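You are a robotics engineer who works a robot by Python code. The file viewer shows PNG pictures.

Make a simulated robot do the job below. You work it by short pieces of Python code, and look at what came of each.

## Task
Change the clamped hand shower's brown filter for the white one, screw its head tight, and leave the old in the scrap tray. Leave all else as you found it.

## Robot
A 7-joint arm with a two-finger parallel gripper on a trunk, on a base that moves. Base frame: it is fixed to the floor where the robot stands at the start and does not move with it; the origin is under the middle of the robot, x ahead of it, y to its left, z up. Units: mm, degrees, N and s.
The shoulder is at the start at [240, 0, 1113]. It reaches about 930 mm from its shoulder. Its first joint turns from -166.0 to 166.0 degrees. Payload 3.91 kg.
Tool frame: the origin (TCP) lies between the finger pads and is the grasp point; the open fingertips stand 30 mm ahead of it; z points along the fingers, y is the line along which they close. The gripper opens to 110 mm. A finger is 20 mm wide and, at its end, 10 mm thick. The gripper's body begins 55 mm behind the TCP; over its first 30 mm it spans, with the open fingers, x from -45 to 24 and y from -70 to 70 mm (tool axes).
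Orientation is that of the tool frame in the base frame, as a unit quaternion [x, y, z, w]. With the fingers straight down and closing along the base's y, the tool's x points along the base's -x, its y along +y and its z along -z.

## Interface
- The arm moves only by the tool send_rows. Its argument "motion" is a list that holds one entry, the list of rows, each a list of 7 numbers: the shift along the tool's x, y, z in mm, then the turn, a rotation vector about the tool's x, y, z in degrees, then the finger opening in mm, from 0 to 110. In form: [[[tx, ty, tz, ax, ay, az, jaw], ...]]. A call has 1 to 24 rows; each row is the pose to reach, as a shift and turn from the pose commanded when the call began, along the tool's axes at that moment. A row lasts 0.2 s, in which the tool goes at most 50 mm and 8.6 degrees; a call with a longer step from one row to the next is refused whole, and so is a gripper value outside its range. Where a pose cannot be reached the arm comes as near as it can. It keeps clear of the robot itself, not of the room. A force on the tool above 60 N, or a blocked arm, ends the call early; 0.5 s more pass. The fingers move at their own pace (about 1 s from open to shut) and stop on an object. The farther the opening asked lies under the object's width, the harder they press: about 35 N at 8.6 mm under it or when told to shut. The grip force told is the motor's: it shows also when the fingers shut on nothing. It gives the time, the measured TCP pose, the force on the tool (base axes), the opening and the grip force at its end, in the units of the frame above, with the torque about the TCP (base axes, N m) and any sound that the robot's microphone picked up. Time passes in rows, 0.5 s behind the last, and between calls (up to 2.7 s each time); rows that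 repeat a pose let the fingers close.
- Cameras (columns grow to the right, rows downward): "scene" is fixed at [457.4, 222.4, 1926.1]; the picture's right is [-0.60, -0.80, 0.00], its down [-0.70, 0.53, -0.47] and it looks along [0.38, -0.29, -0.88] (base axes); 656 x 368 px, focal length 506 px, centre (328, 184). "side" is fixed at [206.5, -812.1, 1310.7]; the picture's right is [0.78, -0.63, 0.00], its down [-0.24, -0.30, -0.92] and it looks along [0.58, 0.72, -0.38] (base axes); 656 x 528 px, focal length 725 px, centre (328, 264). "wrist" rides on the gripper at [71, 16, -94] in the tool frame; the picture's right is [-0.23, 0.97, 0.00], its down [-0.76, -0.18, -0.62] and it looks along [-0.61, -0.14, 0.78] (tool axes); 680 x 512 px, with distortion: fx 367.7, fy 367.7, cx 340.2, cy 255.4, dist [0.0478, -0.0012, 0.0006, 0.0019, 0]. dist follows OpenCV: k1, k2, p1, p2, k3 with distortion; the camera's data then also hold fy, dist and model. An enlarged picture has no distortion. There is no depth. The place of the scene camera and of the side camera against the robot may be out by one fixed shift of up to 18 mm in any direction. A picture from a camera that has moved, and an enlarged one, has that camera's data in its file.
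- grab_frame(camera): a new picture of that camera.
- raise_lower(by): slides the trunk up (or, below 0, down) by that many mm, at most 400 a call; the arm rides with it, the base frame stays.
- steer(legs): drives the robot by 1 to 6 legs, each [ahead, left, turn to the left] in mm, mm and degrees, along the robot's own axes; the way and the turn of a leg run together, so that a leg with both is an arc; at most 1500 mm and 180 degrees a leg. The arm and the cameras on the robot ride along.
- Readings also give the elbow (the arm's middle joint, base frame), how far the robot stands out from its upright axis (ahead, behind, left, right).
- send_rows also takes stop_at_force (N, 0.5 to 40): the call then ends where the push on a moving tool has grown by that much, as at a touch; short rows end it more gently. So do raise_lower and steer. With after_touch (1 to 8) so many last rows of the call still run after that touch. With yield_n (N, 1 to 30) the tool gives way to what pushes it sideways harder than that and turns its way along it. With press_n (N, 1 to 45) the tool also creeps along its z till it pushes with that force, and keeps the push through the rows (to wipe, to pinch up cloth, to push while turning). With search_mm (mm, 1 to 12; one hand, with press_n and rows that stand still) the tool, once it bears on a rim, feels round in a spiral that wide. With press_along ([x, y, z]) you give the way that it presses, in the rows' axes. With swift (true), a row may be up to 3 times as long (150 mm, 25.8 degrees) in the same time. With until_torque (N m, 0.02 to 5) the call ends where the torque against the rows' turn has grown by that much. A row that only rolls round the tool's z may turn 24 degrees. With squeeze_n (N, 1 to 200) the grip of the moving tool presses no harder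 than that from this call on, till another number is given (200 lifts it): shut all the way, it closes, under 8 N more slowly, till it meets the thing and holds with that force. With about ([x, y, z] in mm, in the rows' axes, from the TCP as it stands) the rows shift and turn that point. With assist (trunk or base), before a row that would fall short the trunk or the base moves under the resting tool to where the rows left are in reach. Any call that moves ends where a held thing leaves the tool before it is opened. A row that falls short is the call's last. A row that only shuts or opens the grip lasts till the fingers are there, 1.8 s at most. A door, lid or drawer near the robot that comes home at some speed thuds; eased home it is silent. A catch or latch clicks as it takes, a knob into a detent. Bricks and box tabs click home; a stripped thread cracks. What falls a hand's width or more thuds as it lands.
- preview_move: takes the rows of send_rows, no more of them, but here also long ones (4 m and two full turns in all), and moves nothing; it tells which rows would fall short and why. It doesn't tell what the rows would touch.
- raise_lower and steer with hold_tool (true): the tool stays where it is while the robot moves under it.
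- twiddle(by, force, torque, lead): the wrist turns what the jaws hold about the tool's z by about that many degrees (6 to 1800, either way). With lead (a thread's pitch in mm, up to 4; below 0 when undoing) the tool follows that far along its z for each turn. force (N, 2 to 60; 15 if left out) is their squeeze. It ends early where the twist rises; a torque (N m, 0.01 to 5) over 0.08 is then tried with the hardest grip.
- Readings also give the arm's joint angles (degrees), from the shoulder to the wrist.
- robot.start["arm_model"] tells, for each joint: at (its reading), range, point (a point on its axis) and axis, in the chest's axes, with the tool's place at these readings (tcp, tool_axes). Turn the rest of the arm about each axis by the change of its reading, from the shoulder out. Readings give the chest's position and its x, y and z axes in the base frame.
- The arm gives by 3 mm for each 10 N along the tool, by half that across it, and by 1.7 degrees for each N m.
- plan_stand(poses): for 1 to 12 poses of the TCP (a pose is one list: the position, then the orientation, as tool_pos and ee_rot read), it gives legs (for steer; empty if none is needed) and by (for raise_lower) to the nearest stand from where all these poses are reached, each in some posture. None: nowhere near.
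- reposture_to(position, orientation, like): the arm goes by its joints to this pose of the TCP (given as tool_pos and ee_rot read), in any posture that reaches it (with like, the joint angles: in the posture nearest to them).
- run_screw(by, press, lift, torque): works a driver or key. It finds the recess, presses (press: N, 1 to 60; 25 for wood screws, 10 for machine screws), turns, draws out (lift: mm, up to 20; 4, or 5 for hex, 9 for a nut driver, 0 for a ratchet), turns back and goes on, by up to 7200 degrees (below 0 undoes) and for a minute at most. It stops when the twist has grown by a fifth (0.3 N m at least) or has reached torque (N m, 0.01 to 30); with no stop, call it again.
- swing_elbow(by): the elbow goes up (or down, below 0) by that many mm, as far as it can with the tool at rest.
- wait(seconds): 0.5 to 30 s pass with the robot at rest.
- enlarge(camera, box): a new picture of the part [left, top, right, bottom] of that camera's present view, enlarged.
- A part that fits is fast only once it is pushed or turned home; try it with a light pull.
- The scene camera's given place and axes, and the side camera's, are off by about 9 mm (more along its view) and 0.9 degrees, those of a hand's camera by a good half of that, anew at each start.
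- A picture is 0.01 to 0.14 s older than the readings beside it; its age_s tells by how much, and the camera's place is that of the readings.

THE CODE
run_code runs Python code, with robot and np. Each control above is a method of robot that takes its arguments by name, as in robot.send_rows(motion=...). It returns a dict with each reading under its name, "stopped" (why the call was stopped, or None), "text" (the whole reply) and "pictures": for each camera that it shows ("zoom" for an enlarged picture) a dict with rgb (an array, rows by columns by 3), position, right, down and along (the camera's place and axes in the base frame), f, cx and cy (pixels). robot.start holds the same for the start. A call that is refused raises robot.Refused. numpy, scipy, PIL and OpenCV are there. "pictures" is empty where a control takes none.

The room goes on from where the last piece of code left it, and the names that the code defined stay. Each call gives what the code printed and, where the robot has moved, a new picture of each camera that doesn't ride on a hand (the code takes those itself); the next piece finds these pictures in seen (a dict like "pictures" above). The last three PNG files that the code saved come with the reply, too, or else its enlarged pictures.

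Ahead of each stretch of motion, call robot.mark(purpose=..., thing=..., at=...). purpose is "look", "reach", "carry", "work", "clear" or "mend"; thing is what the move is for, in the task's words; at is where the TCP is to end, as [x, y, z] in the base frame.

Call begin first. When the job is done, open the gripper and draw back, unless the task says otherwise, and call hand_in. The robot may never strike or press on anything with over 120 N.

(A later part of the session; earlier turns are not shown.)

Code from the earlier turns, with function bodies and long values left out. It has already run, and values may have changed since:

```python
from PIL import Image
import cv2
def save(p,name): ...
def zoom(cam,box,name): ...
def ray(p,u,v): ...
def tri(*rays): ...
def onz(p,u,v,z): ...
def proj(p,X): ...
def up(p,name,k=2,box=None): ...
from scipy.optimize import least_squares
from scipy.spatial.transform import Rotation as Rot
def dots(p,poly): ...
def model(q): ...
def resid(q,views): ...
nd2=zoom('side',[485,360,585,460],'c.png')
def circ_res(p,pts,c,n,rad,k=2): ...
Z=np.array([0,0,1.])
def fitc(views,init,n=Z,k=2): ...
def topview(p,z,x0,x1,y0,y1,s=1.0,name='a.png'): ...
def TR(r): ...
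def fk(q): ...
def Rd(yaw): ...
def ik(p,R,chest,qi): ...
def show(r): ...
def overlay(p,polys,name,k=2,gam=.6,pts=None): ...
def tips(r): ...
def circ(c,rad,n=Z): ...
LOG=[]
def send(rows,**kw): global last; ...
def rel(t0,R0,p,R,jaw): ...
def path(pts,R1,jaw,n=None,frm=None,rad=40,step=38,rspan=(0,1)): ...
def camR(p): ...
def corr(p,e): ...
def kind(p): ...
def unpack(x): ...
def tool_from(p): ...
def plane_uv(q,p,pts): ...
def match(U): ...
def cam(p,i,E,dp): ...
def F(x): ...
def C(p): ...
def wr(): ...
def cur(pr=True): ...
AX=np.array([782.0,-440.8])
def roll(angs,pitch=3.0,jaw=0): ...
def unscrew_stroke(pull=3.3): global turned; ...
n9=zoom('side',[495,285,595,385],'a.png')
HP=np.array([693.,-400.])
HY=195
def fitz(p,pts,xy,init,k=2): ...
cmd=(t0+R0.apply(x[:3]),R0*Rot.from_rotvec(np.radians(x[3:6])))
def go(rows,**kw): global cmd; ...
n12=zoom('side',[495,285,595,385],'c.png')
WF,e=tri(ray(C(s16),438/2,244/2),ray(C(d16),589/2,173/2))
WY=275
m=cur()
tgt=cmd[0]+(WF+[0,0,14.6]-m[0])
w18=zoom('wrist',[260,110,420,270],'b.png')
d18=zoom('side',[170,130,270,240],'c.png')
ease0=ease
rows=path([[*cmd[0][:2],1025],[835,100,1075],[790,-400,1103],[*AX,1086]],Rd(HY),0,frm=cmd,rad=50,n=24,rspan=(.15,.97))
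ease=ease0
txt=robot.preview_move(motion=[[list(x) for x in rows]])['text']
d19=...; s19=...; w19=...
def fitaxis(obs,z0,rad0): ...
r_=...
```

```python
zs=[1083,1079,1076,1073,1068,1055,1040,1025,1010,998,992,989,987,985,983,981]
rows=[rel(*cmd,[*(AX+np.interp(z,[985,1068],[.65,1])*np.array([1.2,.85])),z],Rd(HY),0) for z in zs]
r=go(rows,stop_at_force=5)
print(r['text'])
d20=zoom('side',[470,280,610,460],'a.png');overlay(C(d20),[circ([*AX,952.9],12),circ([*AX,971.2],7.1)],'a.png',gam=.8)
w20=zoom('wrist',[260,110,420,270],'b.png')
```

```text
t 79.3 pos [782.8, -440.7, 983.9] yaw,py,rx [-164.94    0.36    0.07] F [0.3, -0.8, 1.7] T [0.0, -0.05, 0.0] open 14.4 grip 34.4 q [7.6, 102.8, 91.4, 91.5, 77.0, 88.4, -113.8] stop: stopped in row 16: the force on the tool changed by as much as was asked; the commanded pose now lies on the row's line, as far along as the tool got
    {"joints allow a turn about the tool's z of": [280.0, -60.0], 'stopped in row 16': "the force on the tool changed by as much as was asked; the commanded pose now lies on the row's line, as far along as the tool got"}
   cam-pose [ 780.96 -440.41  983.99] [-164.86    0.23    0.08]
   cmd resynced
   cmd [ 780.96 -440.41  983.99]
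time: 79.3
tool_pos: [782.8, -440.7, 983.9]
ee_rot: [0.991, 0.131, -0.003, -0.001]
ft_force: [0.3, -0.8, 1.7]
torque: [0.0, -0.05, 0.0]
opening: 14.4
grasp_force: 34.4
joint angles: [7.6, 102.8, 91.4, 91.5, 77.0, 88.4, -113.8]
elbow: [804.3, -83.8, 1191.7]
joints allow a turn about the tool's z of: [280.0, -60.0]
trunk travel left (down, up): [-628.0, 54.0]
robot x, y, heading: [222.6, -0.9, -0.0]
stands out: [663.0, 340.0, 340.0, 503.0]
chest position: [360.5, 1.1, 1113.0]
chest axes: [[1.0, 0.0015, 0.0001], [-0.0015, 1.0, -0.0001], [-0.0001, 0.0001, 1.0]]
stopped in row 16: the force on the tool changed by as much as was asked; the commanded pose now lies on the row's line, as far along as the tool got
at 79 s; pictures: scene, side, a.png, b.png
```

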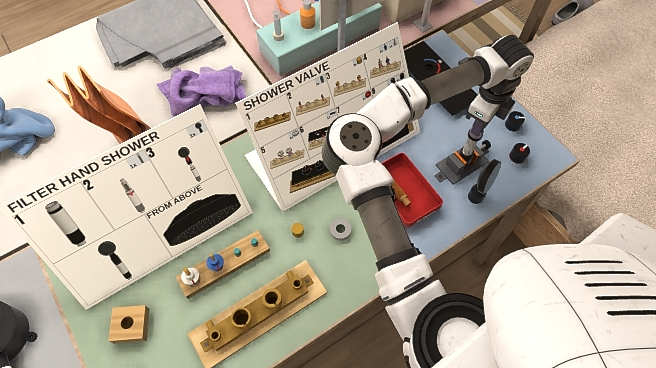

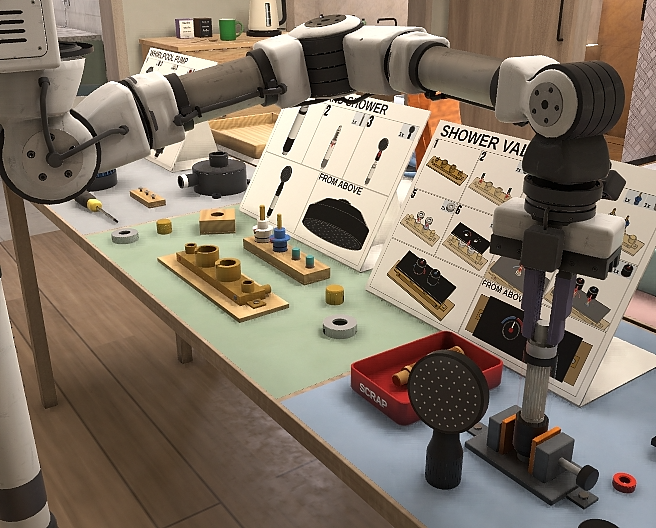

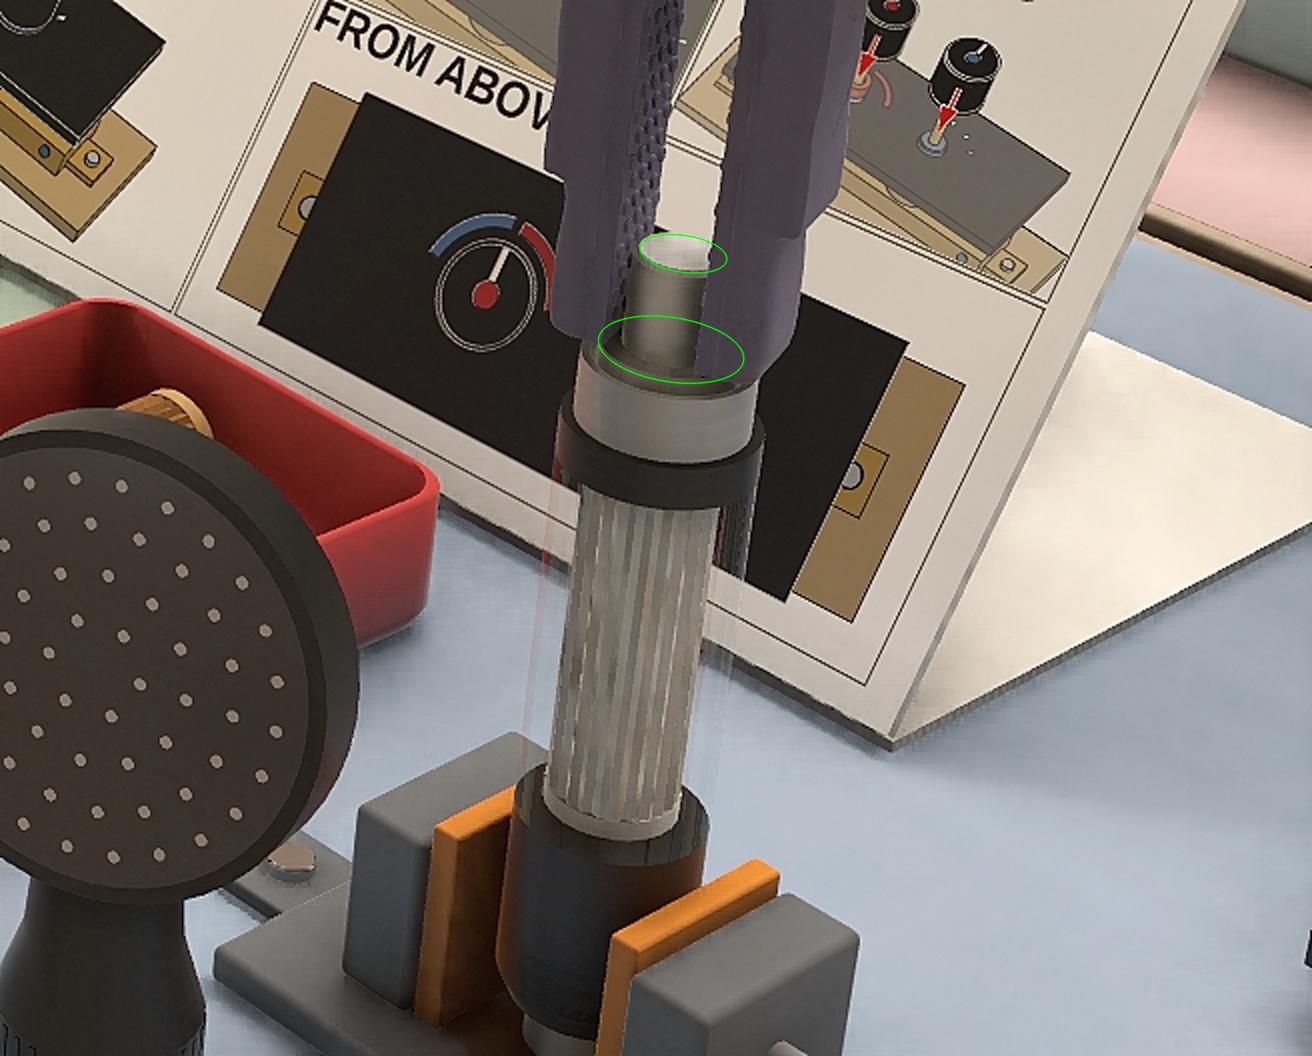

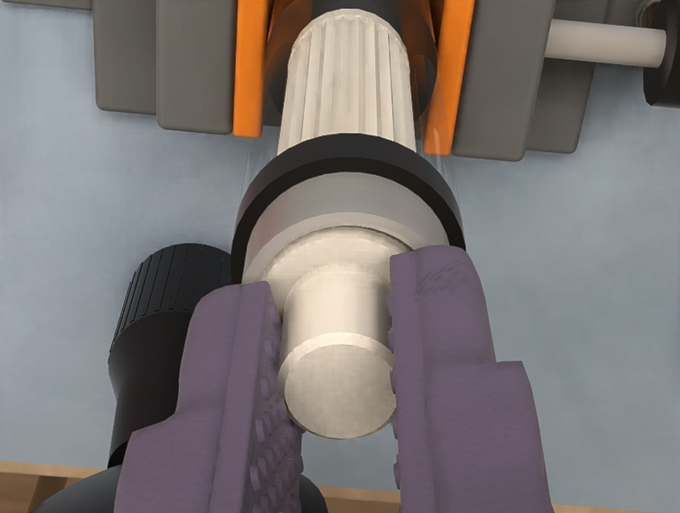

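```python
cmd=(np.array([782.78,-440.25,984.2]),Rd(HY))
robot.mark(purpose='work',thing="white filter",at=[782,-440.8,984])
r=go([[0,0,2,0,0,0,0],[0,0,4,0,0,0,0]])
print(r['text'].split('\n')[-2:])
d21=zoom('side',[495,285,595,385],'a.png');overlay(C(d21),[circ([*AX,952.9],12),circ([*AX,971.2],7.1)],'a.png',gam=.7)
```

```text
t 79.8 pos [782.9, -441.0, 983.8] yaw,py,rx [-164.94    0.37    0.18] F [-0.5, 0.2, 9.3] T [0.17, 0.06, -0.02] open 14.4 grip 34.6 q [7.8, 102.7, 91.5, 91.2, 77.0, 88.5, -113.6] stop: None
    {"joints allow a turn about the tool's z of": [280.0, -60.0]}
   cam-pose [ 781.1  -441.56  984.58] [-164.97    0.38    0.15]
   cmd [ 782.78 -440.25  980.2 ]
['chest position: [360.1, 1.4, 1113.3]', 'chest axes: [[1.0, 0.0015, 0.0006], [-0.0015, 1.0, -0.0004], [-0.0006, 0.0004, 1.0]]']
at 80 s; pictures: scene, side, a.png
```

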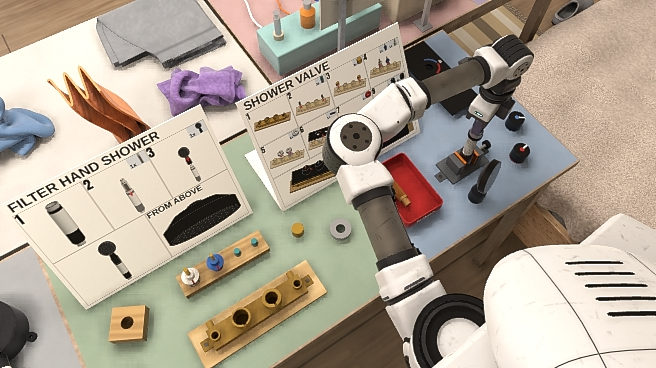

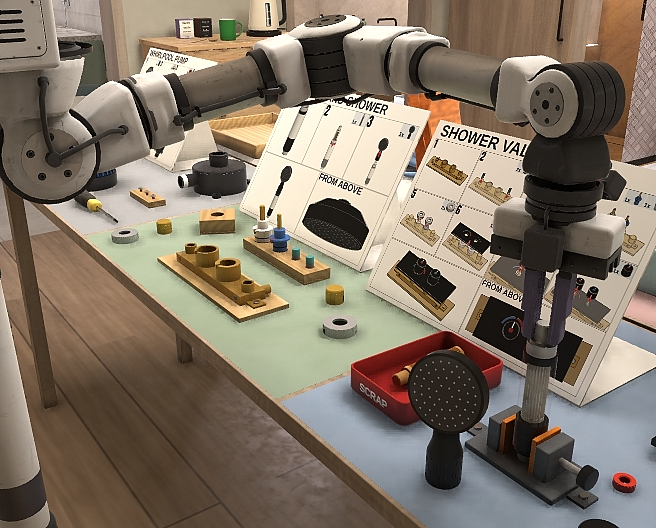

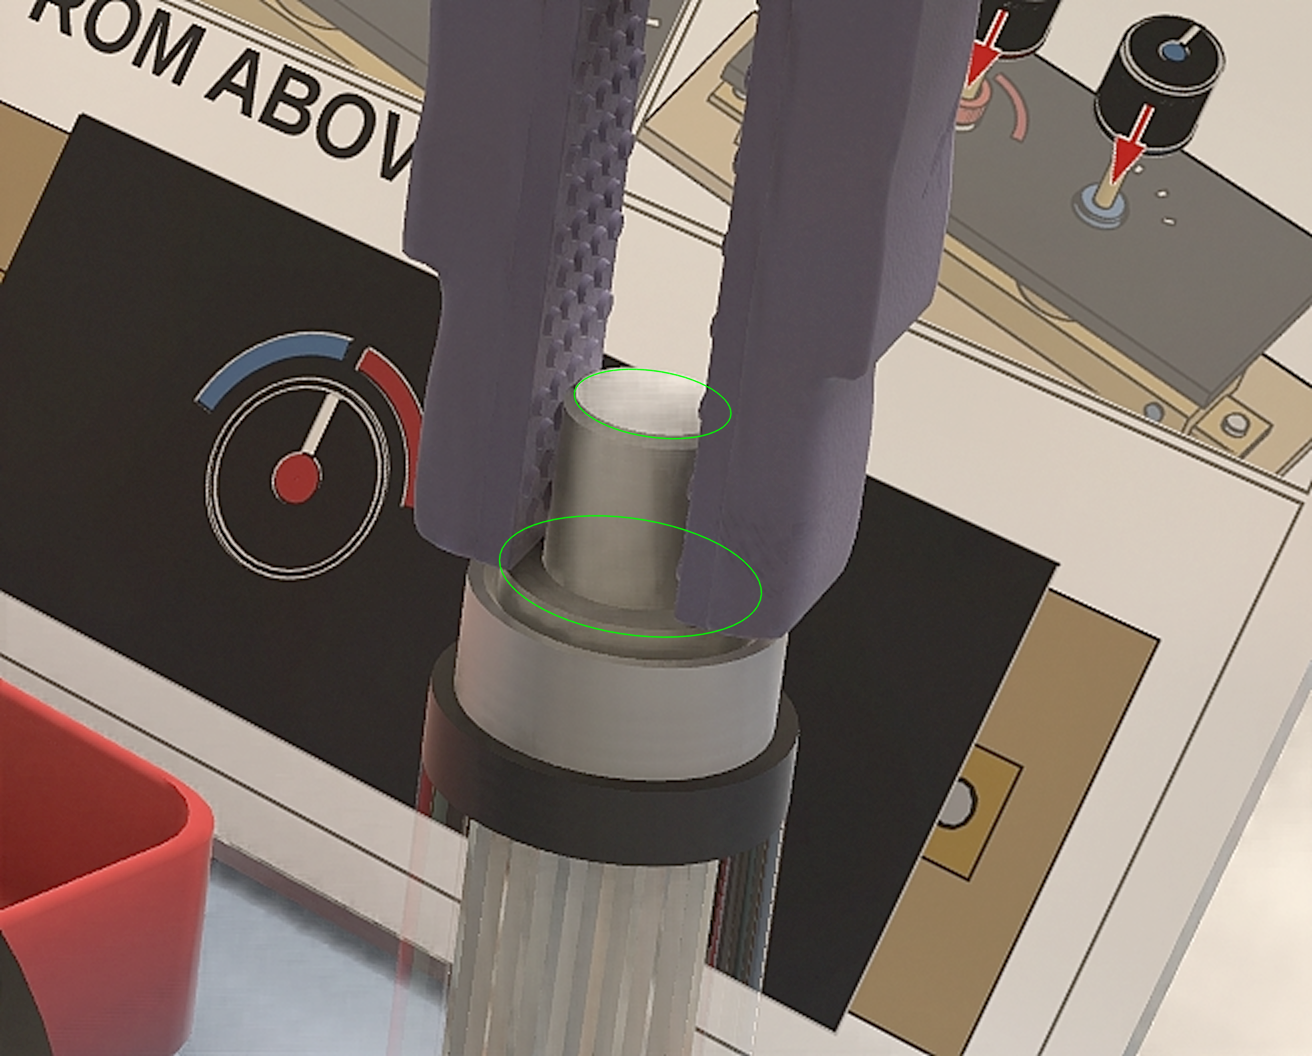

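```python
r=go([[0,0,-3.5,0,0,0,0],[0,0,-5.8,0,0,0,0]])
d22=zoom('side',[495,285,595,385],'a.png');overlay(C(d22),[circ([*AX,952.9],12),circ([*AX,971.2],7.1)],'a.png',gam=.7)
```

```text
t 80.6 pos [782.6, -440.9, 984.6] yaw,py,rx [-164.94    0.36    0.07] F [-0.9, 0.7, -1.4] T [-0.01, -0.03, -0.01] open 14.4 grip 34.9 q [7.6, 102.9, 91.3, 91.4, 76.9, 88.5, -113.8] stop: None
    {"joints allow a turn about the tool's z of": [280.0, -60.0]}
   cam-pose [ 780.64 -441.47  984.6 ] [-164.83    0.24    0.13]
   cmd [ 782.78 -440.25  986.  ]
at 81 s; pictures: scene, side, a.png
```

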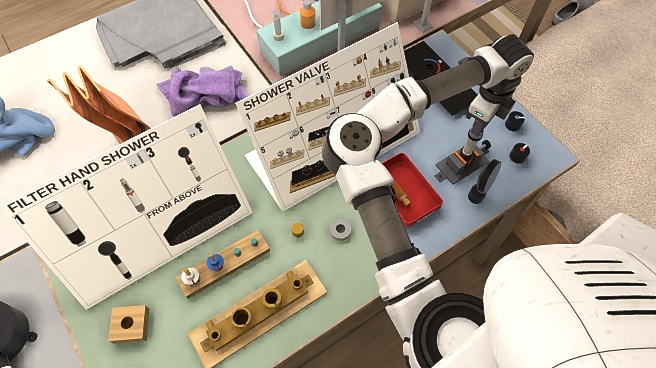

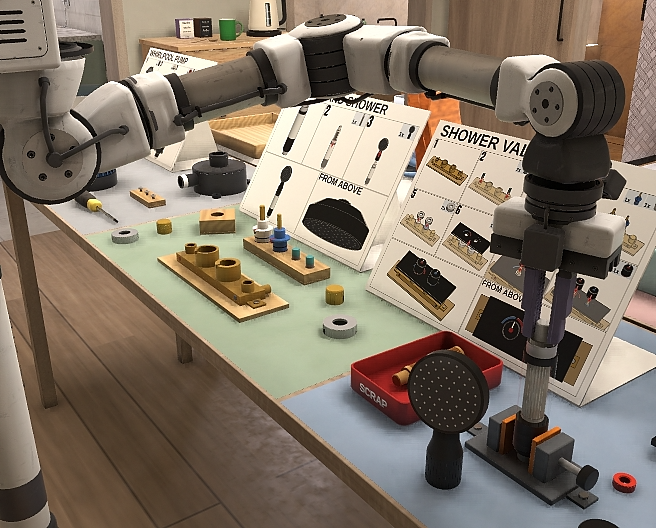

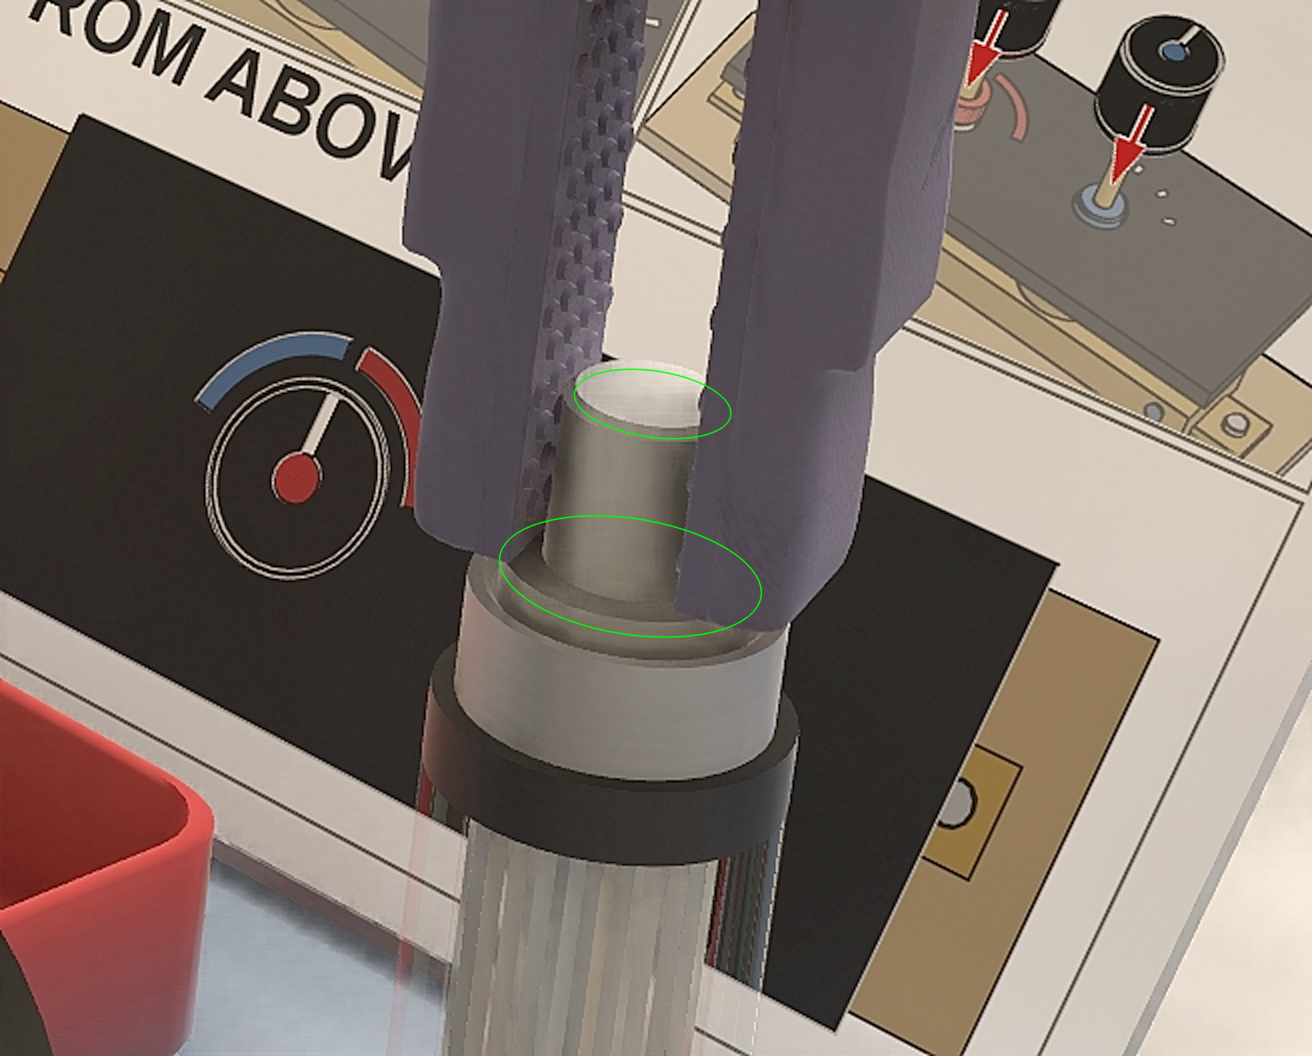

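```python
def crop(p,box,k=5,gam=.6):
    a=np.asarray(p['rgb']).astype(np.uint8)[box[1]:box[3],box[0]:box[2]]
    a=cv2.resize(a,None,fx=k,fy=k,interpolation=cv2.INTER_CUBIC);a=(255*(a/255)**gam).astype(np.uint8)
    for X in [circ([*AX,971.2],7.1)]:
        uv=(proj(C(p),X)-box[:2])*k-.5;cv2.polylines(a,[np.round(uv*16).astype(np.int32)],True,(0,255,0),1,cv2.LINE_AA,4)
    return a
bx=np.array([270,170,380,240])
Image.fromarray(np.vstack([np.hstack([crop(n9,bx),crop(n12,bx)]),np.hstack([crop(d21,bx),crop(d22,bx)])])).save('a.png')
d23=zoom('side',[485,360,585,460],'b.png')
bx=np.array([210,250,420,380])
Image.fromarray(np.hstack([crop(nd2,bx,3),crop(d23,bx,3)])).save('b.png')
print([ (x['time'],l) for x in LOG for l in x['text'].split('\n') if 'sound' in l or 'click' in l or 'heard' in l or 'thud' in l])
```

```text
[]
at 81 s; pictures: a.png, b.png
```

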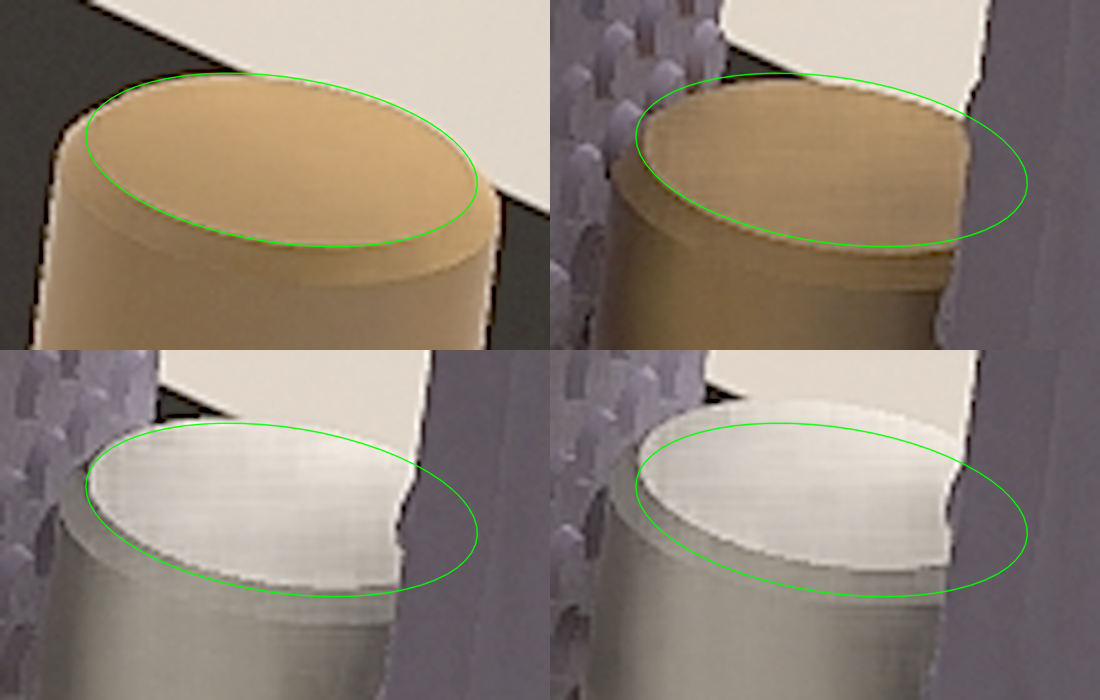

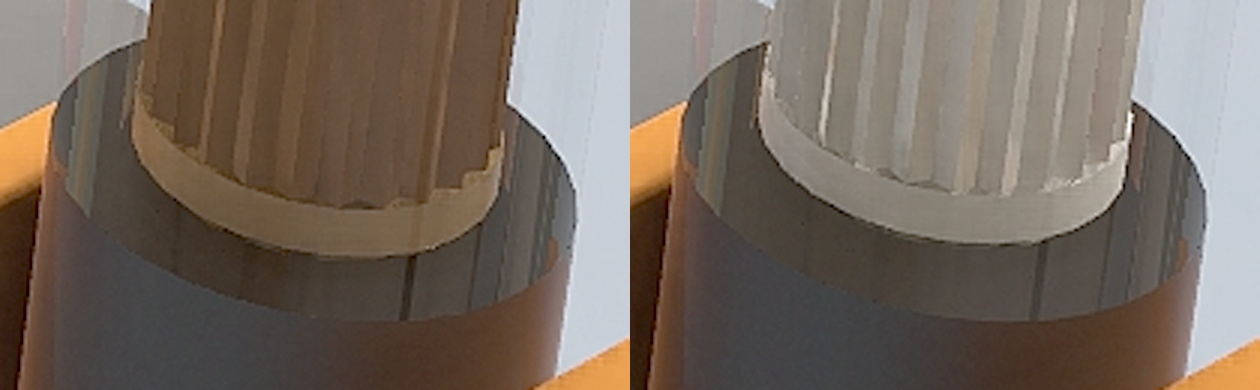

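```python
r=go([[0,0,3,0,0,0,0],[0,0,7,0,0,0,0],[0,0,10,0,0,0,0]])
d24=zoom('side',[495,285,595,385],'a.png')
r=go([[0,0,-5,0,0,0,0],[0,0,-9.6,0,0,0,0]])
d25=zoom('side',[495,285,595,385],'a.png')
bx=np.array([270,170,380,240])
Image.fromarray(np.vstack([np.hstack([crop(n9,bx),crop(d21,bx)]),np.hstack([crop(d24,bx),crop(d25,bx)])])).save('a.png')
```

```text
t 81.4 pos [781.4, -442.3, 982.8] yaw,py,rx [-164.94    0.24    0.08] F [-0.4, 0.8, 17.2] T [0.13, 0.0, -0.01] open 14.4 grip 35.2 q [7.8, 102.7, 91.6, 91.2, 77.1, 88.3, -113.6] stop: None
    {"joints allow a turn about the tool's z of": [280.0, -60.0]}
   cam-pose [ 780.2  -440.79  984.15] [-164.95    0.2     0.09]
   cmd [ 782.78 -440.25  976.  ]
t 82.3 pos [781.6, -440.9, 983.8] yaw,py,rx [-164.94    0.36    0.07] F [-0.1, -0.1, 0.3] T [0.02, -0.03, 0.04] open 14.4 grip 34.6 q [7.7, 102.9, 91.4, 91.4, 76.9, 88.4, -113.7] stop: None
    {"joints allow a turn about the tool's z of": [280.0, -60.0]}
   cam-pose [ 781.19 -440.03  984.52] [-164.94    0.33    0.07]
   cmd [ 782.78 -440.25  985.6 ]
at 82 s; pictures: scene, side, a.png
```

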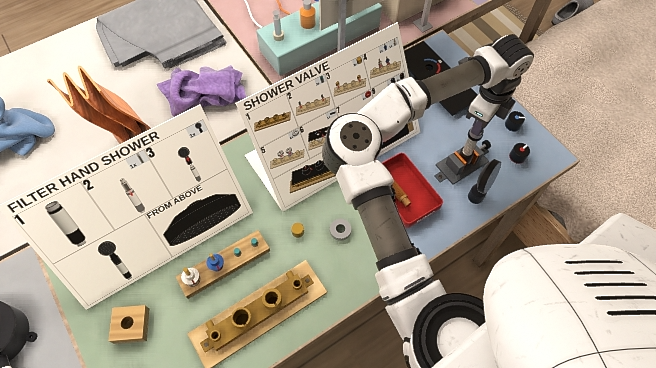

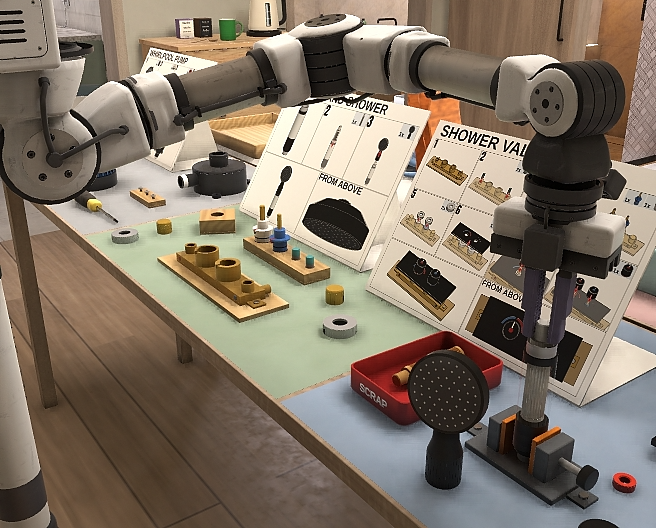

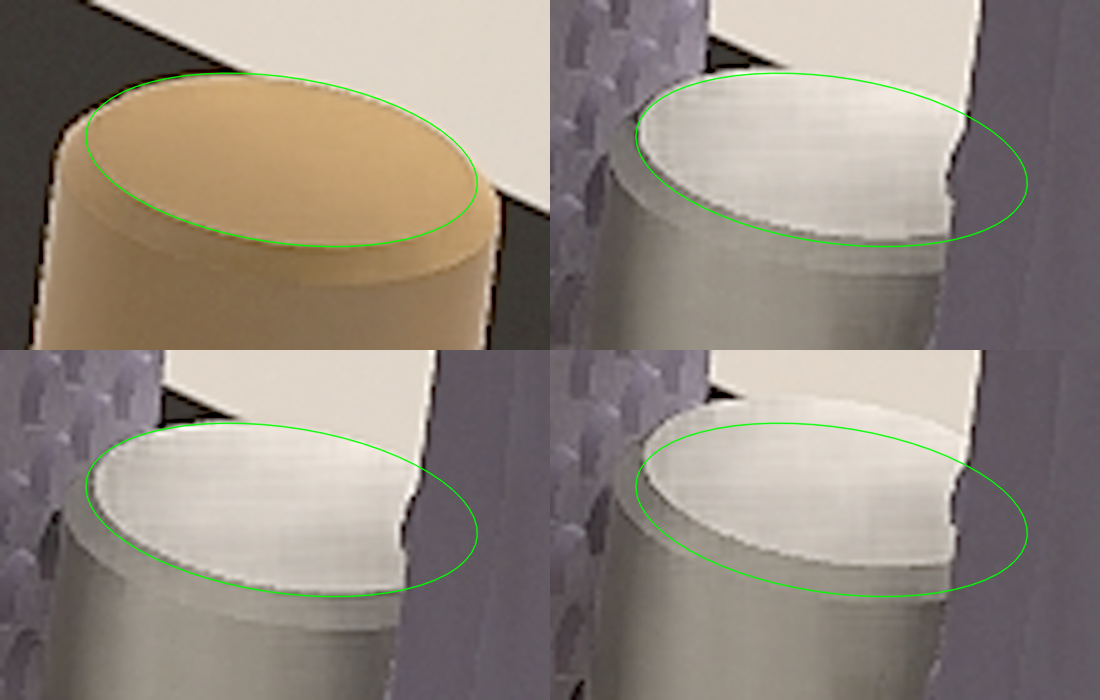

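```python
robot.mark(purpose='clear',thing="white filter",at=[782,-440.8,1015])
r=go([[0,0,1.2,0,0,0,0],[0,0,1.2,0,0,0,40]])
robot.mark(purpose='reach',thing="hand shower's head",at=[693,-400,907.5])
rows=path([[*cmd[0][:2],1024],[*HP,1024],[*HP,988]],Rd(HY),106,frm=cmd,rad=22,n=7)
r=go(rows)
d26=zoom('side',[495,285,595,385],'a.png')
Image.fromarray(np.hstack([crop(n9,bx),crop(d26,bx)])).save('a.png')
d27=zoom('side',[400,280,600,510],'b.png');overlay(C(d27),[circ([*HP,802],18.5)],'b.png')
overlay(C(wr()),[circ([*HP,802],18.5)],'c.png')
```

```text
t 83.2 pos [782.4, -442.0, 984.4] yaw,py,rx [-164.94    0.36    0.07] F [0.5, 0.0, 1.0] T [-0.01, -0.02, 0.03] open 40.6 grip 0.0 q [7.7, 102.9, 91.5, 91.4, 76.9, 88.3, -113.7] stop: None
    {"joints allow a turn about the tool's z of": [280.0, -60.0]}
   cam-pose [ 781.53 -441.31  984.47] [-164.88    0.37    0.06]
   cmd [ 782.78 -440.25  984.4 ]
t 85.0 pos [694.1, -400.3, 987.3] yaw,py,rx [-164.83    0.1    -0.13] F [0.7, -0.2, 0.4] T [0.01, 0.02, 0.0] open 105.6 grip 0.1 q [3.7, 105.9, 89.2, 110.1, 74.7, 85.2, -128.2] stop: None
    {"joints allow a turn about the tool's z of": [300.0, -50.0]}
   cam-pose [ 691.15 -398.95  987.76] [-164.89    0.05   -0.02]
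   cmd [ 693. -400.  988.]
at 85 s; pictures: scene, side, a.png, b.png, c.png
```

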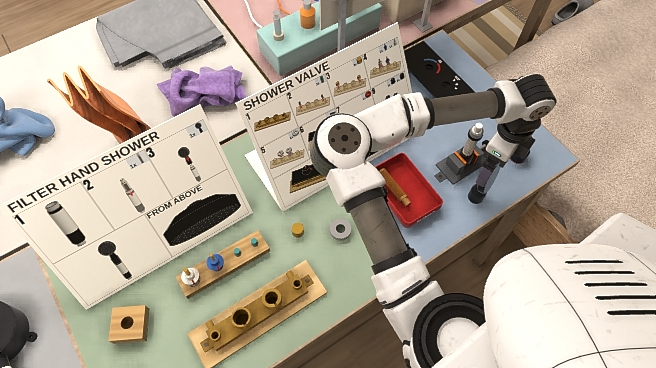

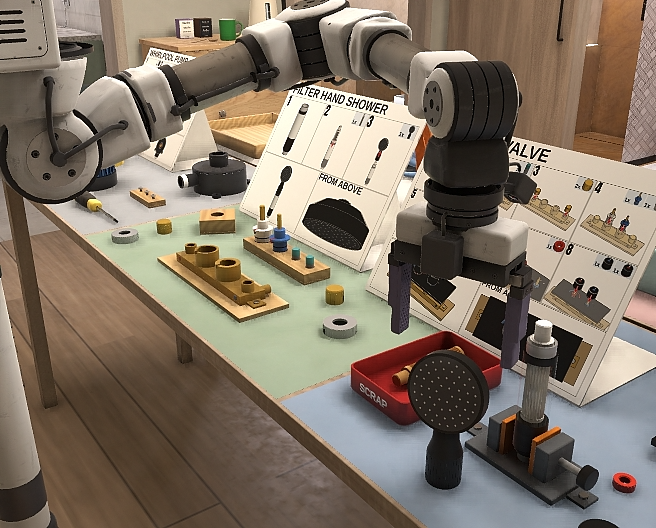

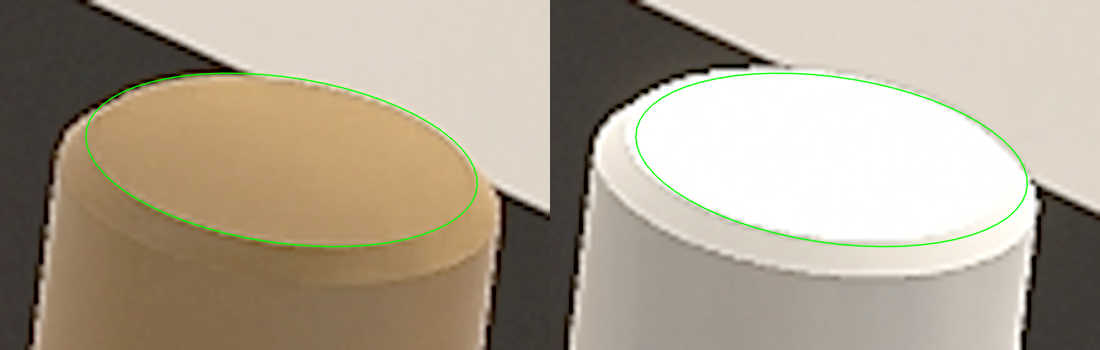

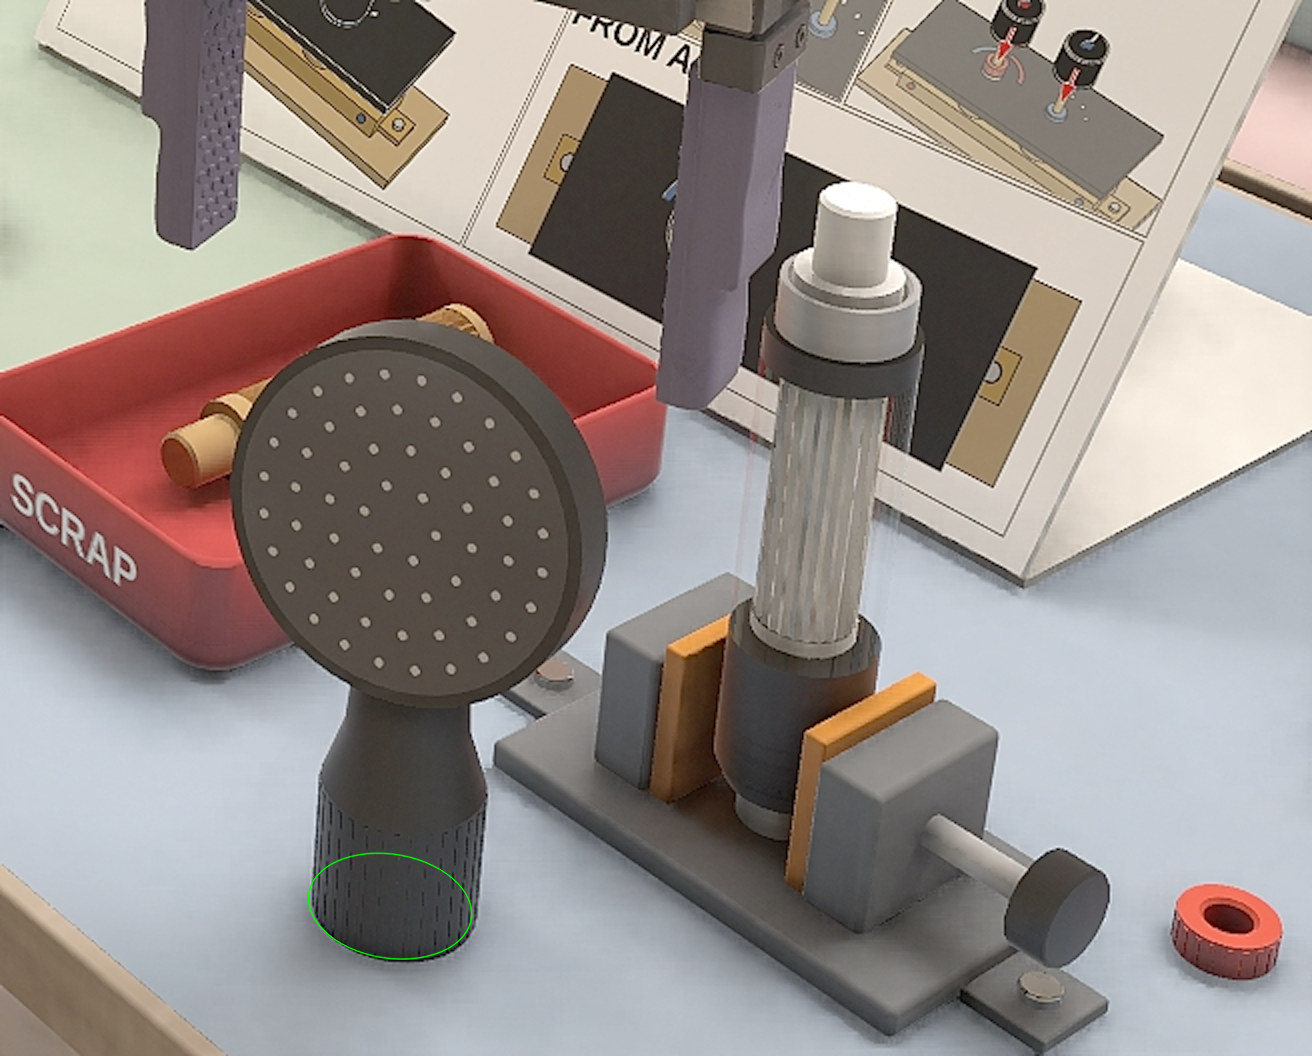

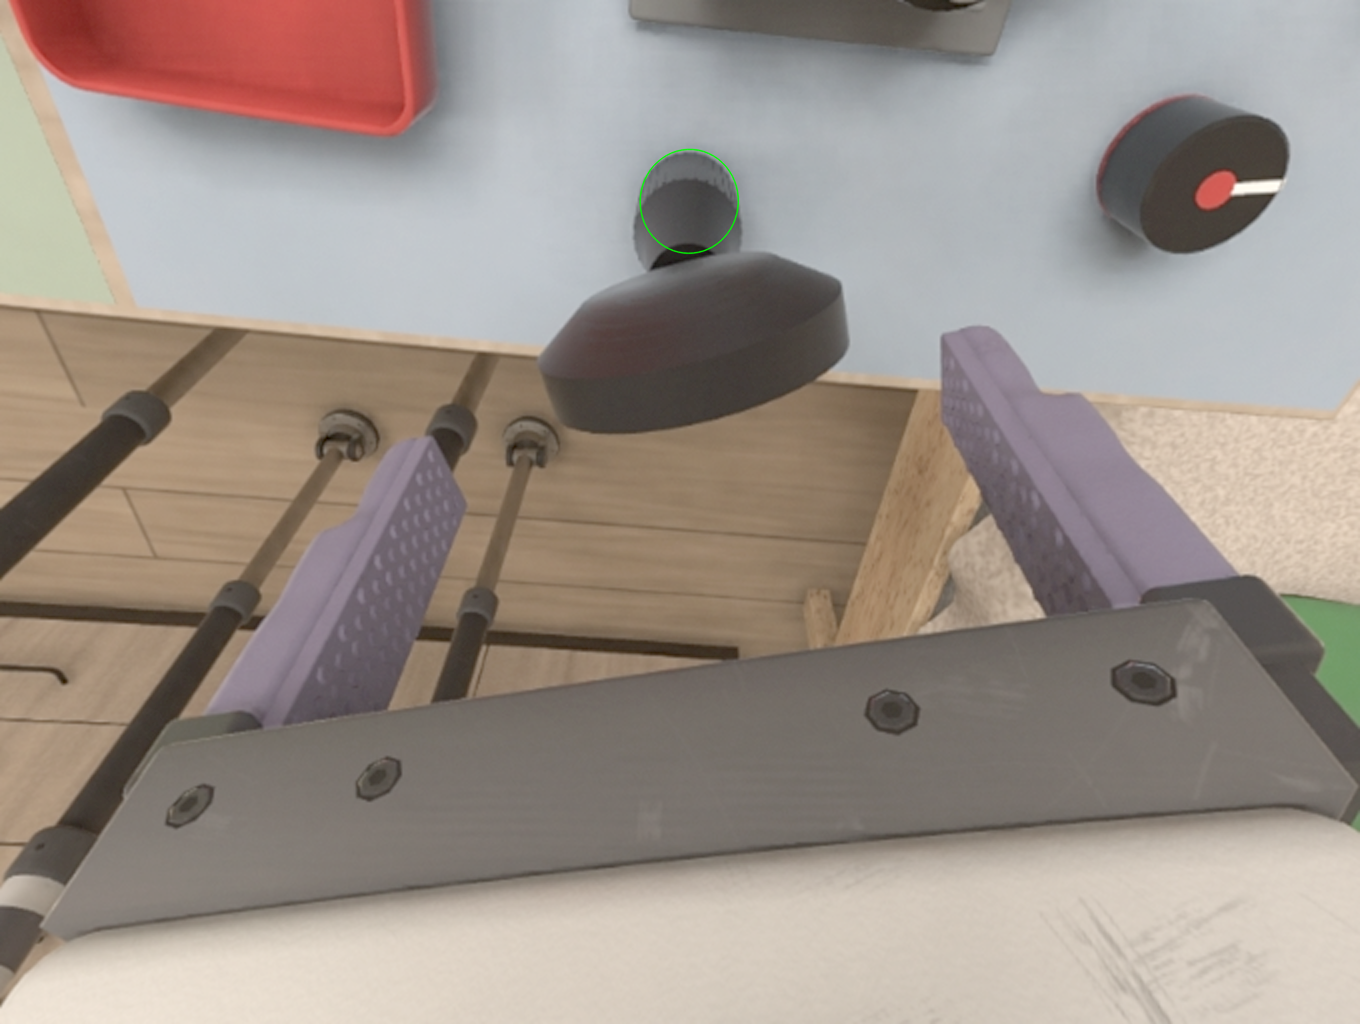

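```python
rows=path([[693,-400.6,908]],Rd(HY),106,frm=cmd,n=5)
for x,j in zip(rows,[106,106,103,99,95]): x[6]=j
rows.append(np.r_[rows[-1][:6],0])
r=go(rows)
d28=zoom('side',[400,300,560,510],'a.png');overlay(C(d28),[circ([*HP,802],18.5)],'a.png')
overlay(C(wr()),[],'b.png',k=1)
```

```text
t 87.3 pos [692.5, -402.8, 907.3] yaw,py,rx [-164.94    0.14    0.21] F [-0.6, 0.1, 0.7] T [0.02, 0.01, 0.01] open 80.9 grip 34.8 q [5.1, 99.9, 97.1, 111.1, 82.9, 79.9, -129.9] stop: None
    {"joints allow a turn about the tool's z of": [300.0, -50.0]}
   cam-pose [ 691.84 -399.97  907.84] [-164.96    0.11    0.21]
   cmd [ 693.  -400.6  908. ]
at 87 s; pictures: scene, side, a.png, b.png
```

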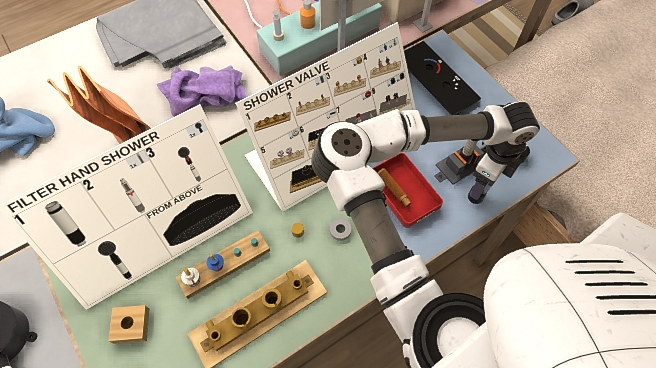

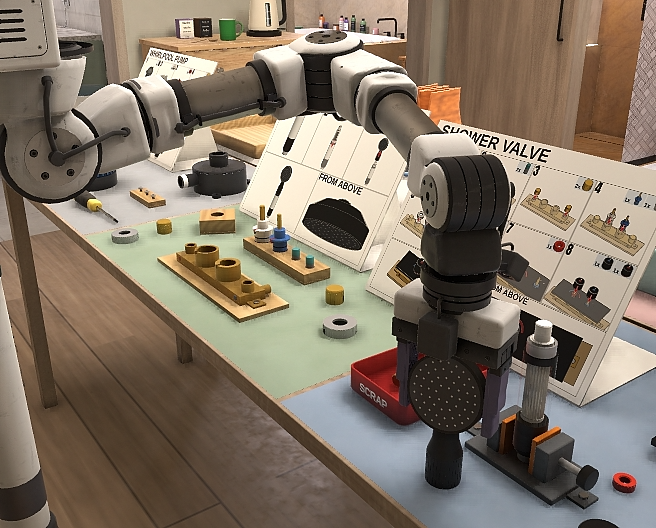

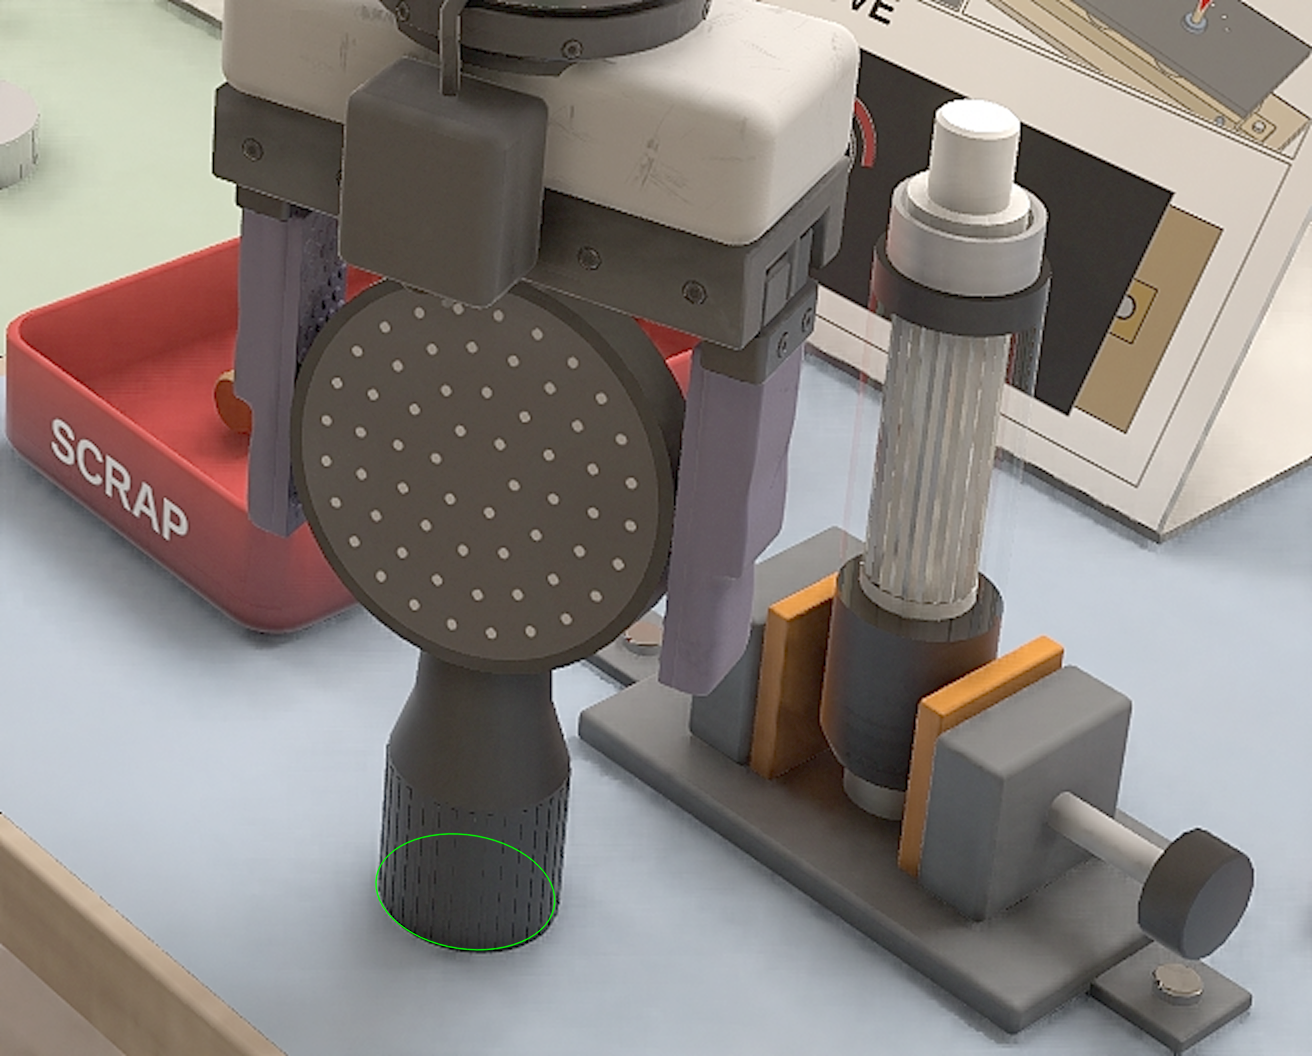

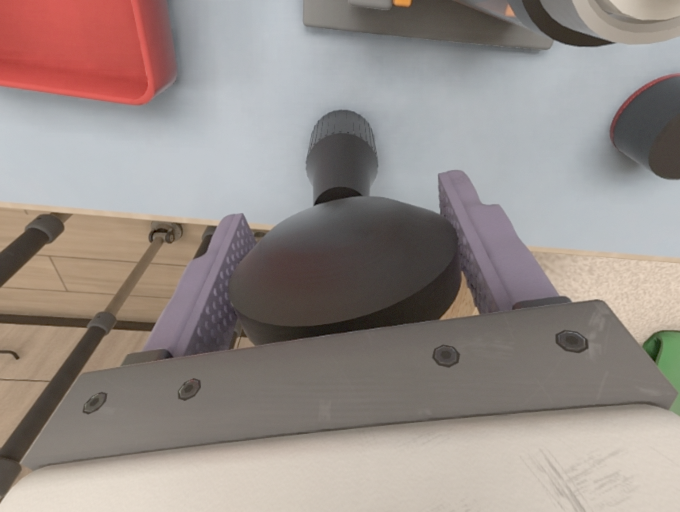

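```python
robot.mark(purpose='carry',thing="hand shower's head",at=[782,-440.8,1052])
rows=path([[*cmd[0][:2],1108],[*AX,1108],[*AX,1066]],Rd(246),0,frm=cmd,rad=35,n=14,rspan=(.3,.92))
print(np.array([cmd[0]+cmd[1].apply(x[:3]) for x in rows]).round())
txt=robot.preview_move(motion=[[list(x) for x in rows]])['text'];print(txt)
if txt.startswith('every'):
    r=go(rows)
    cs=[circ([*AX,960],18.5),circ([*AX,994.2],18.5)]
    d29=zoom('side',[495,275,595,375],'a.png');overlay(C(d29),cs,'a.png',gam=.55)
    s29=zoom('scene',[455,100,505,150],'b.png');overlay(C(s29),cs,'b.png',gam=.7)
    w29=zoom('wrist',[280,90,410,200],'c.png');overlay(C(w29),cs+[circ([*AX,940],17)],'c.png',gam=.7)
```

```text
[[ 693. -401.  919.]
 [ 693. -401.  935.]
 [ 693. -401.  956.]
 [ 693. -401.  980.]
 [ 693. -401. 1008.]
 [ 693. -401. 1036.]
 [ 693. -401. 1066.]
 [ 698. -403. 1095.]
 [ 720. -413. 1108.]
 [ 745. -424. 1108.]
 [ 767. -434. 1106.]
 [ 781. -440. 1093.]
 [ 782. -441. 1077.]
 [ 782. -441. 1066.]]
every row is in reach
t 90.5 pos [782.3, -442.1, 1065.6] yaw,py,rx [-114.34    0.09    0.35] F [0.5, 0.6, -1.2] T [0.01, 0.04, 0.0] open 80.9 grip 35.3 q [8.3, 110.8, 88.4, 87.1, 69.2, 92.7, -161.9] stop: None
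    {"joints allow a turn about the tool's z of": [330.0, -10.0]}
   cam-pose [ 781.15 -441.9  1064.85] [-114.32    0.09    0.22]
   cmd [ 782.  -440.8 1066. ]
at 90 s; pictures: scene, side, a.png, b.png, c.png
```

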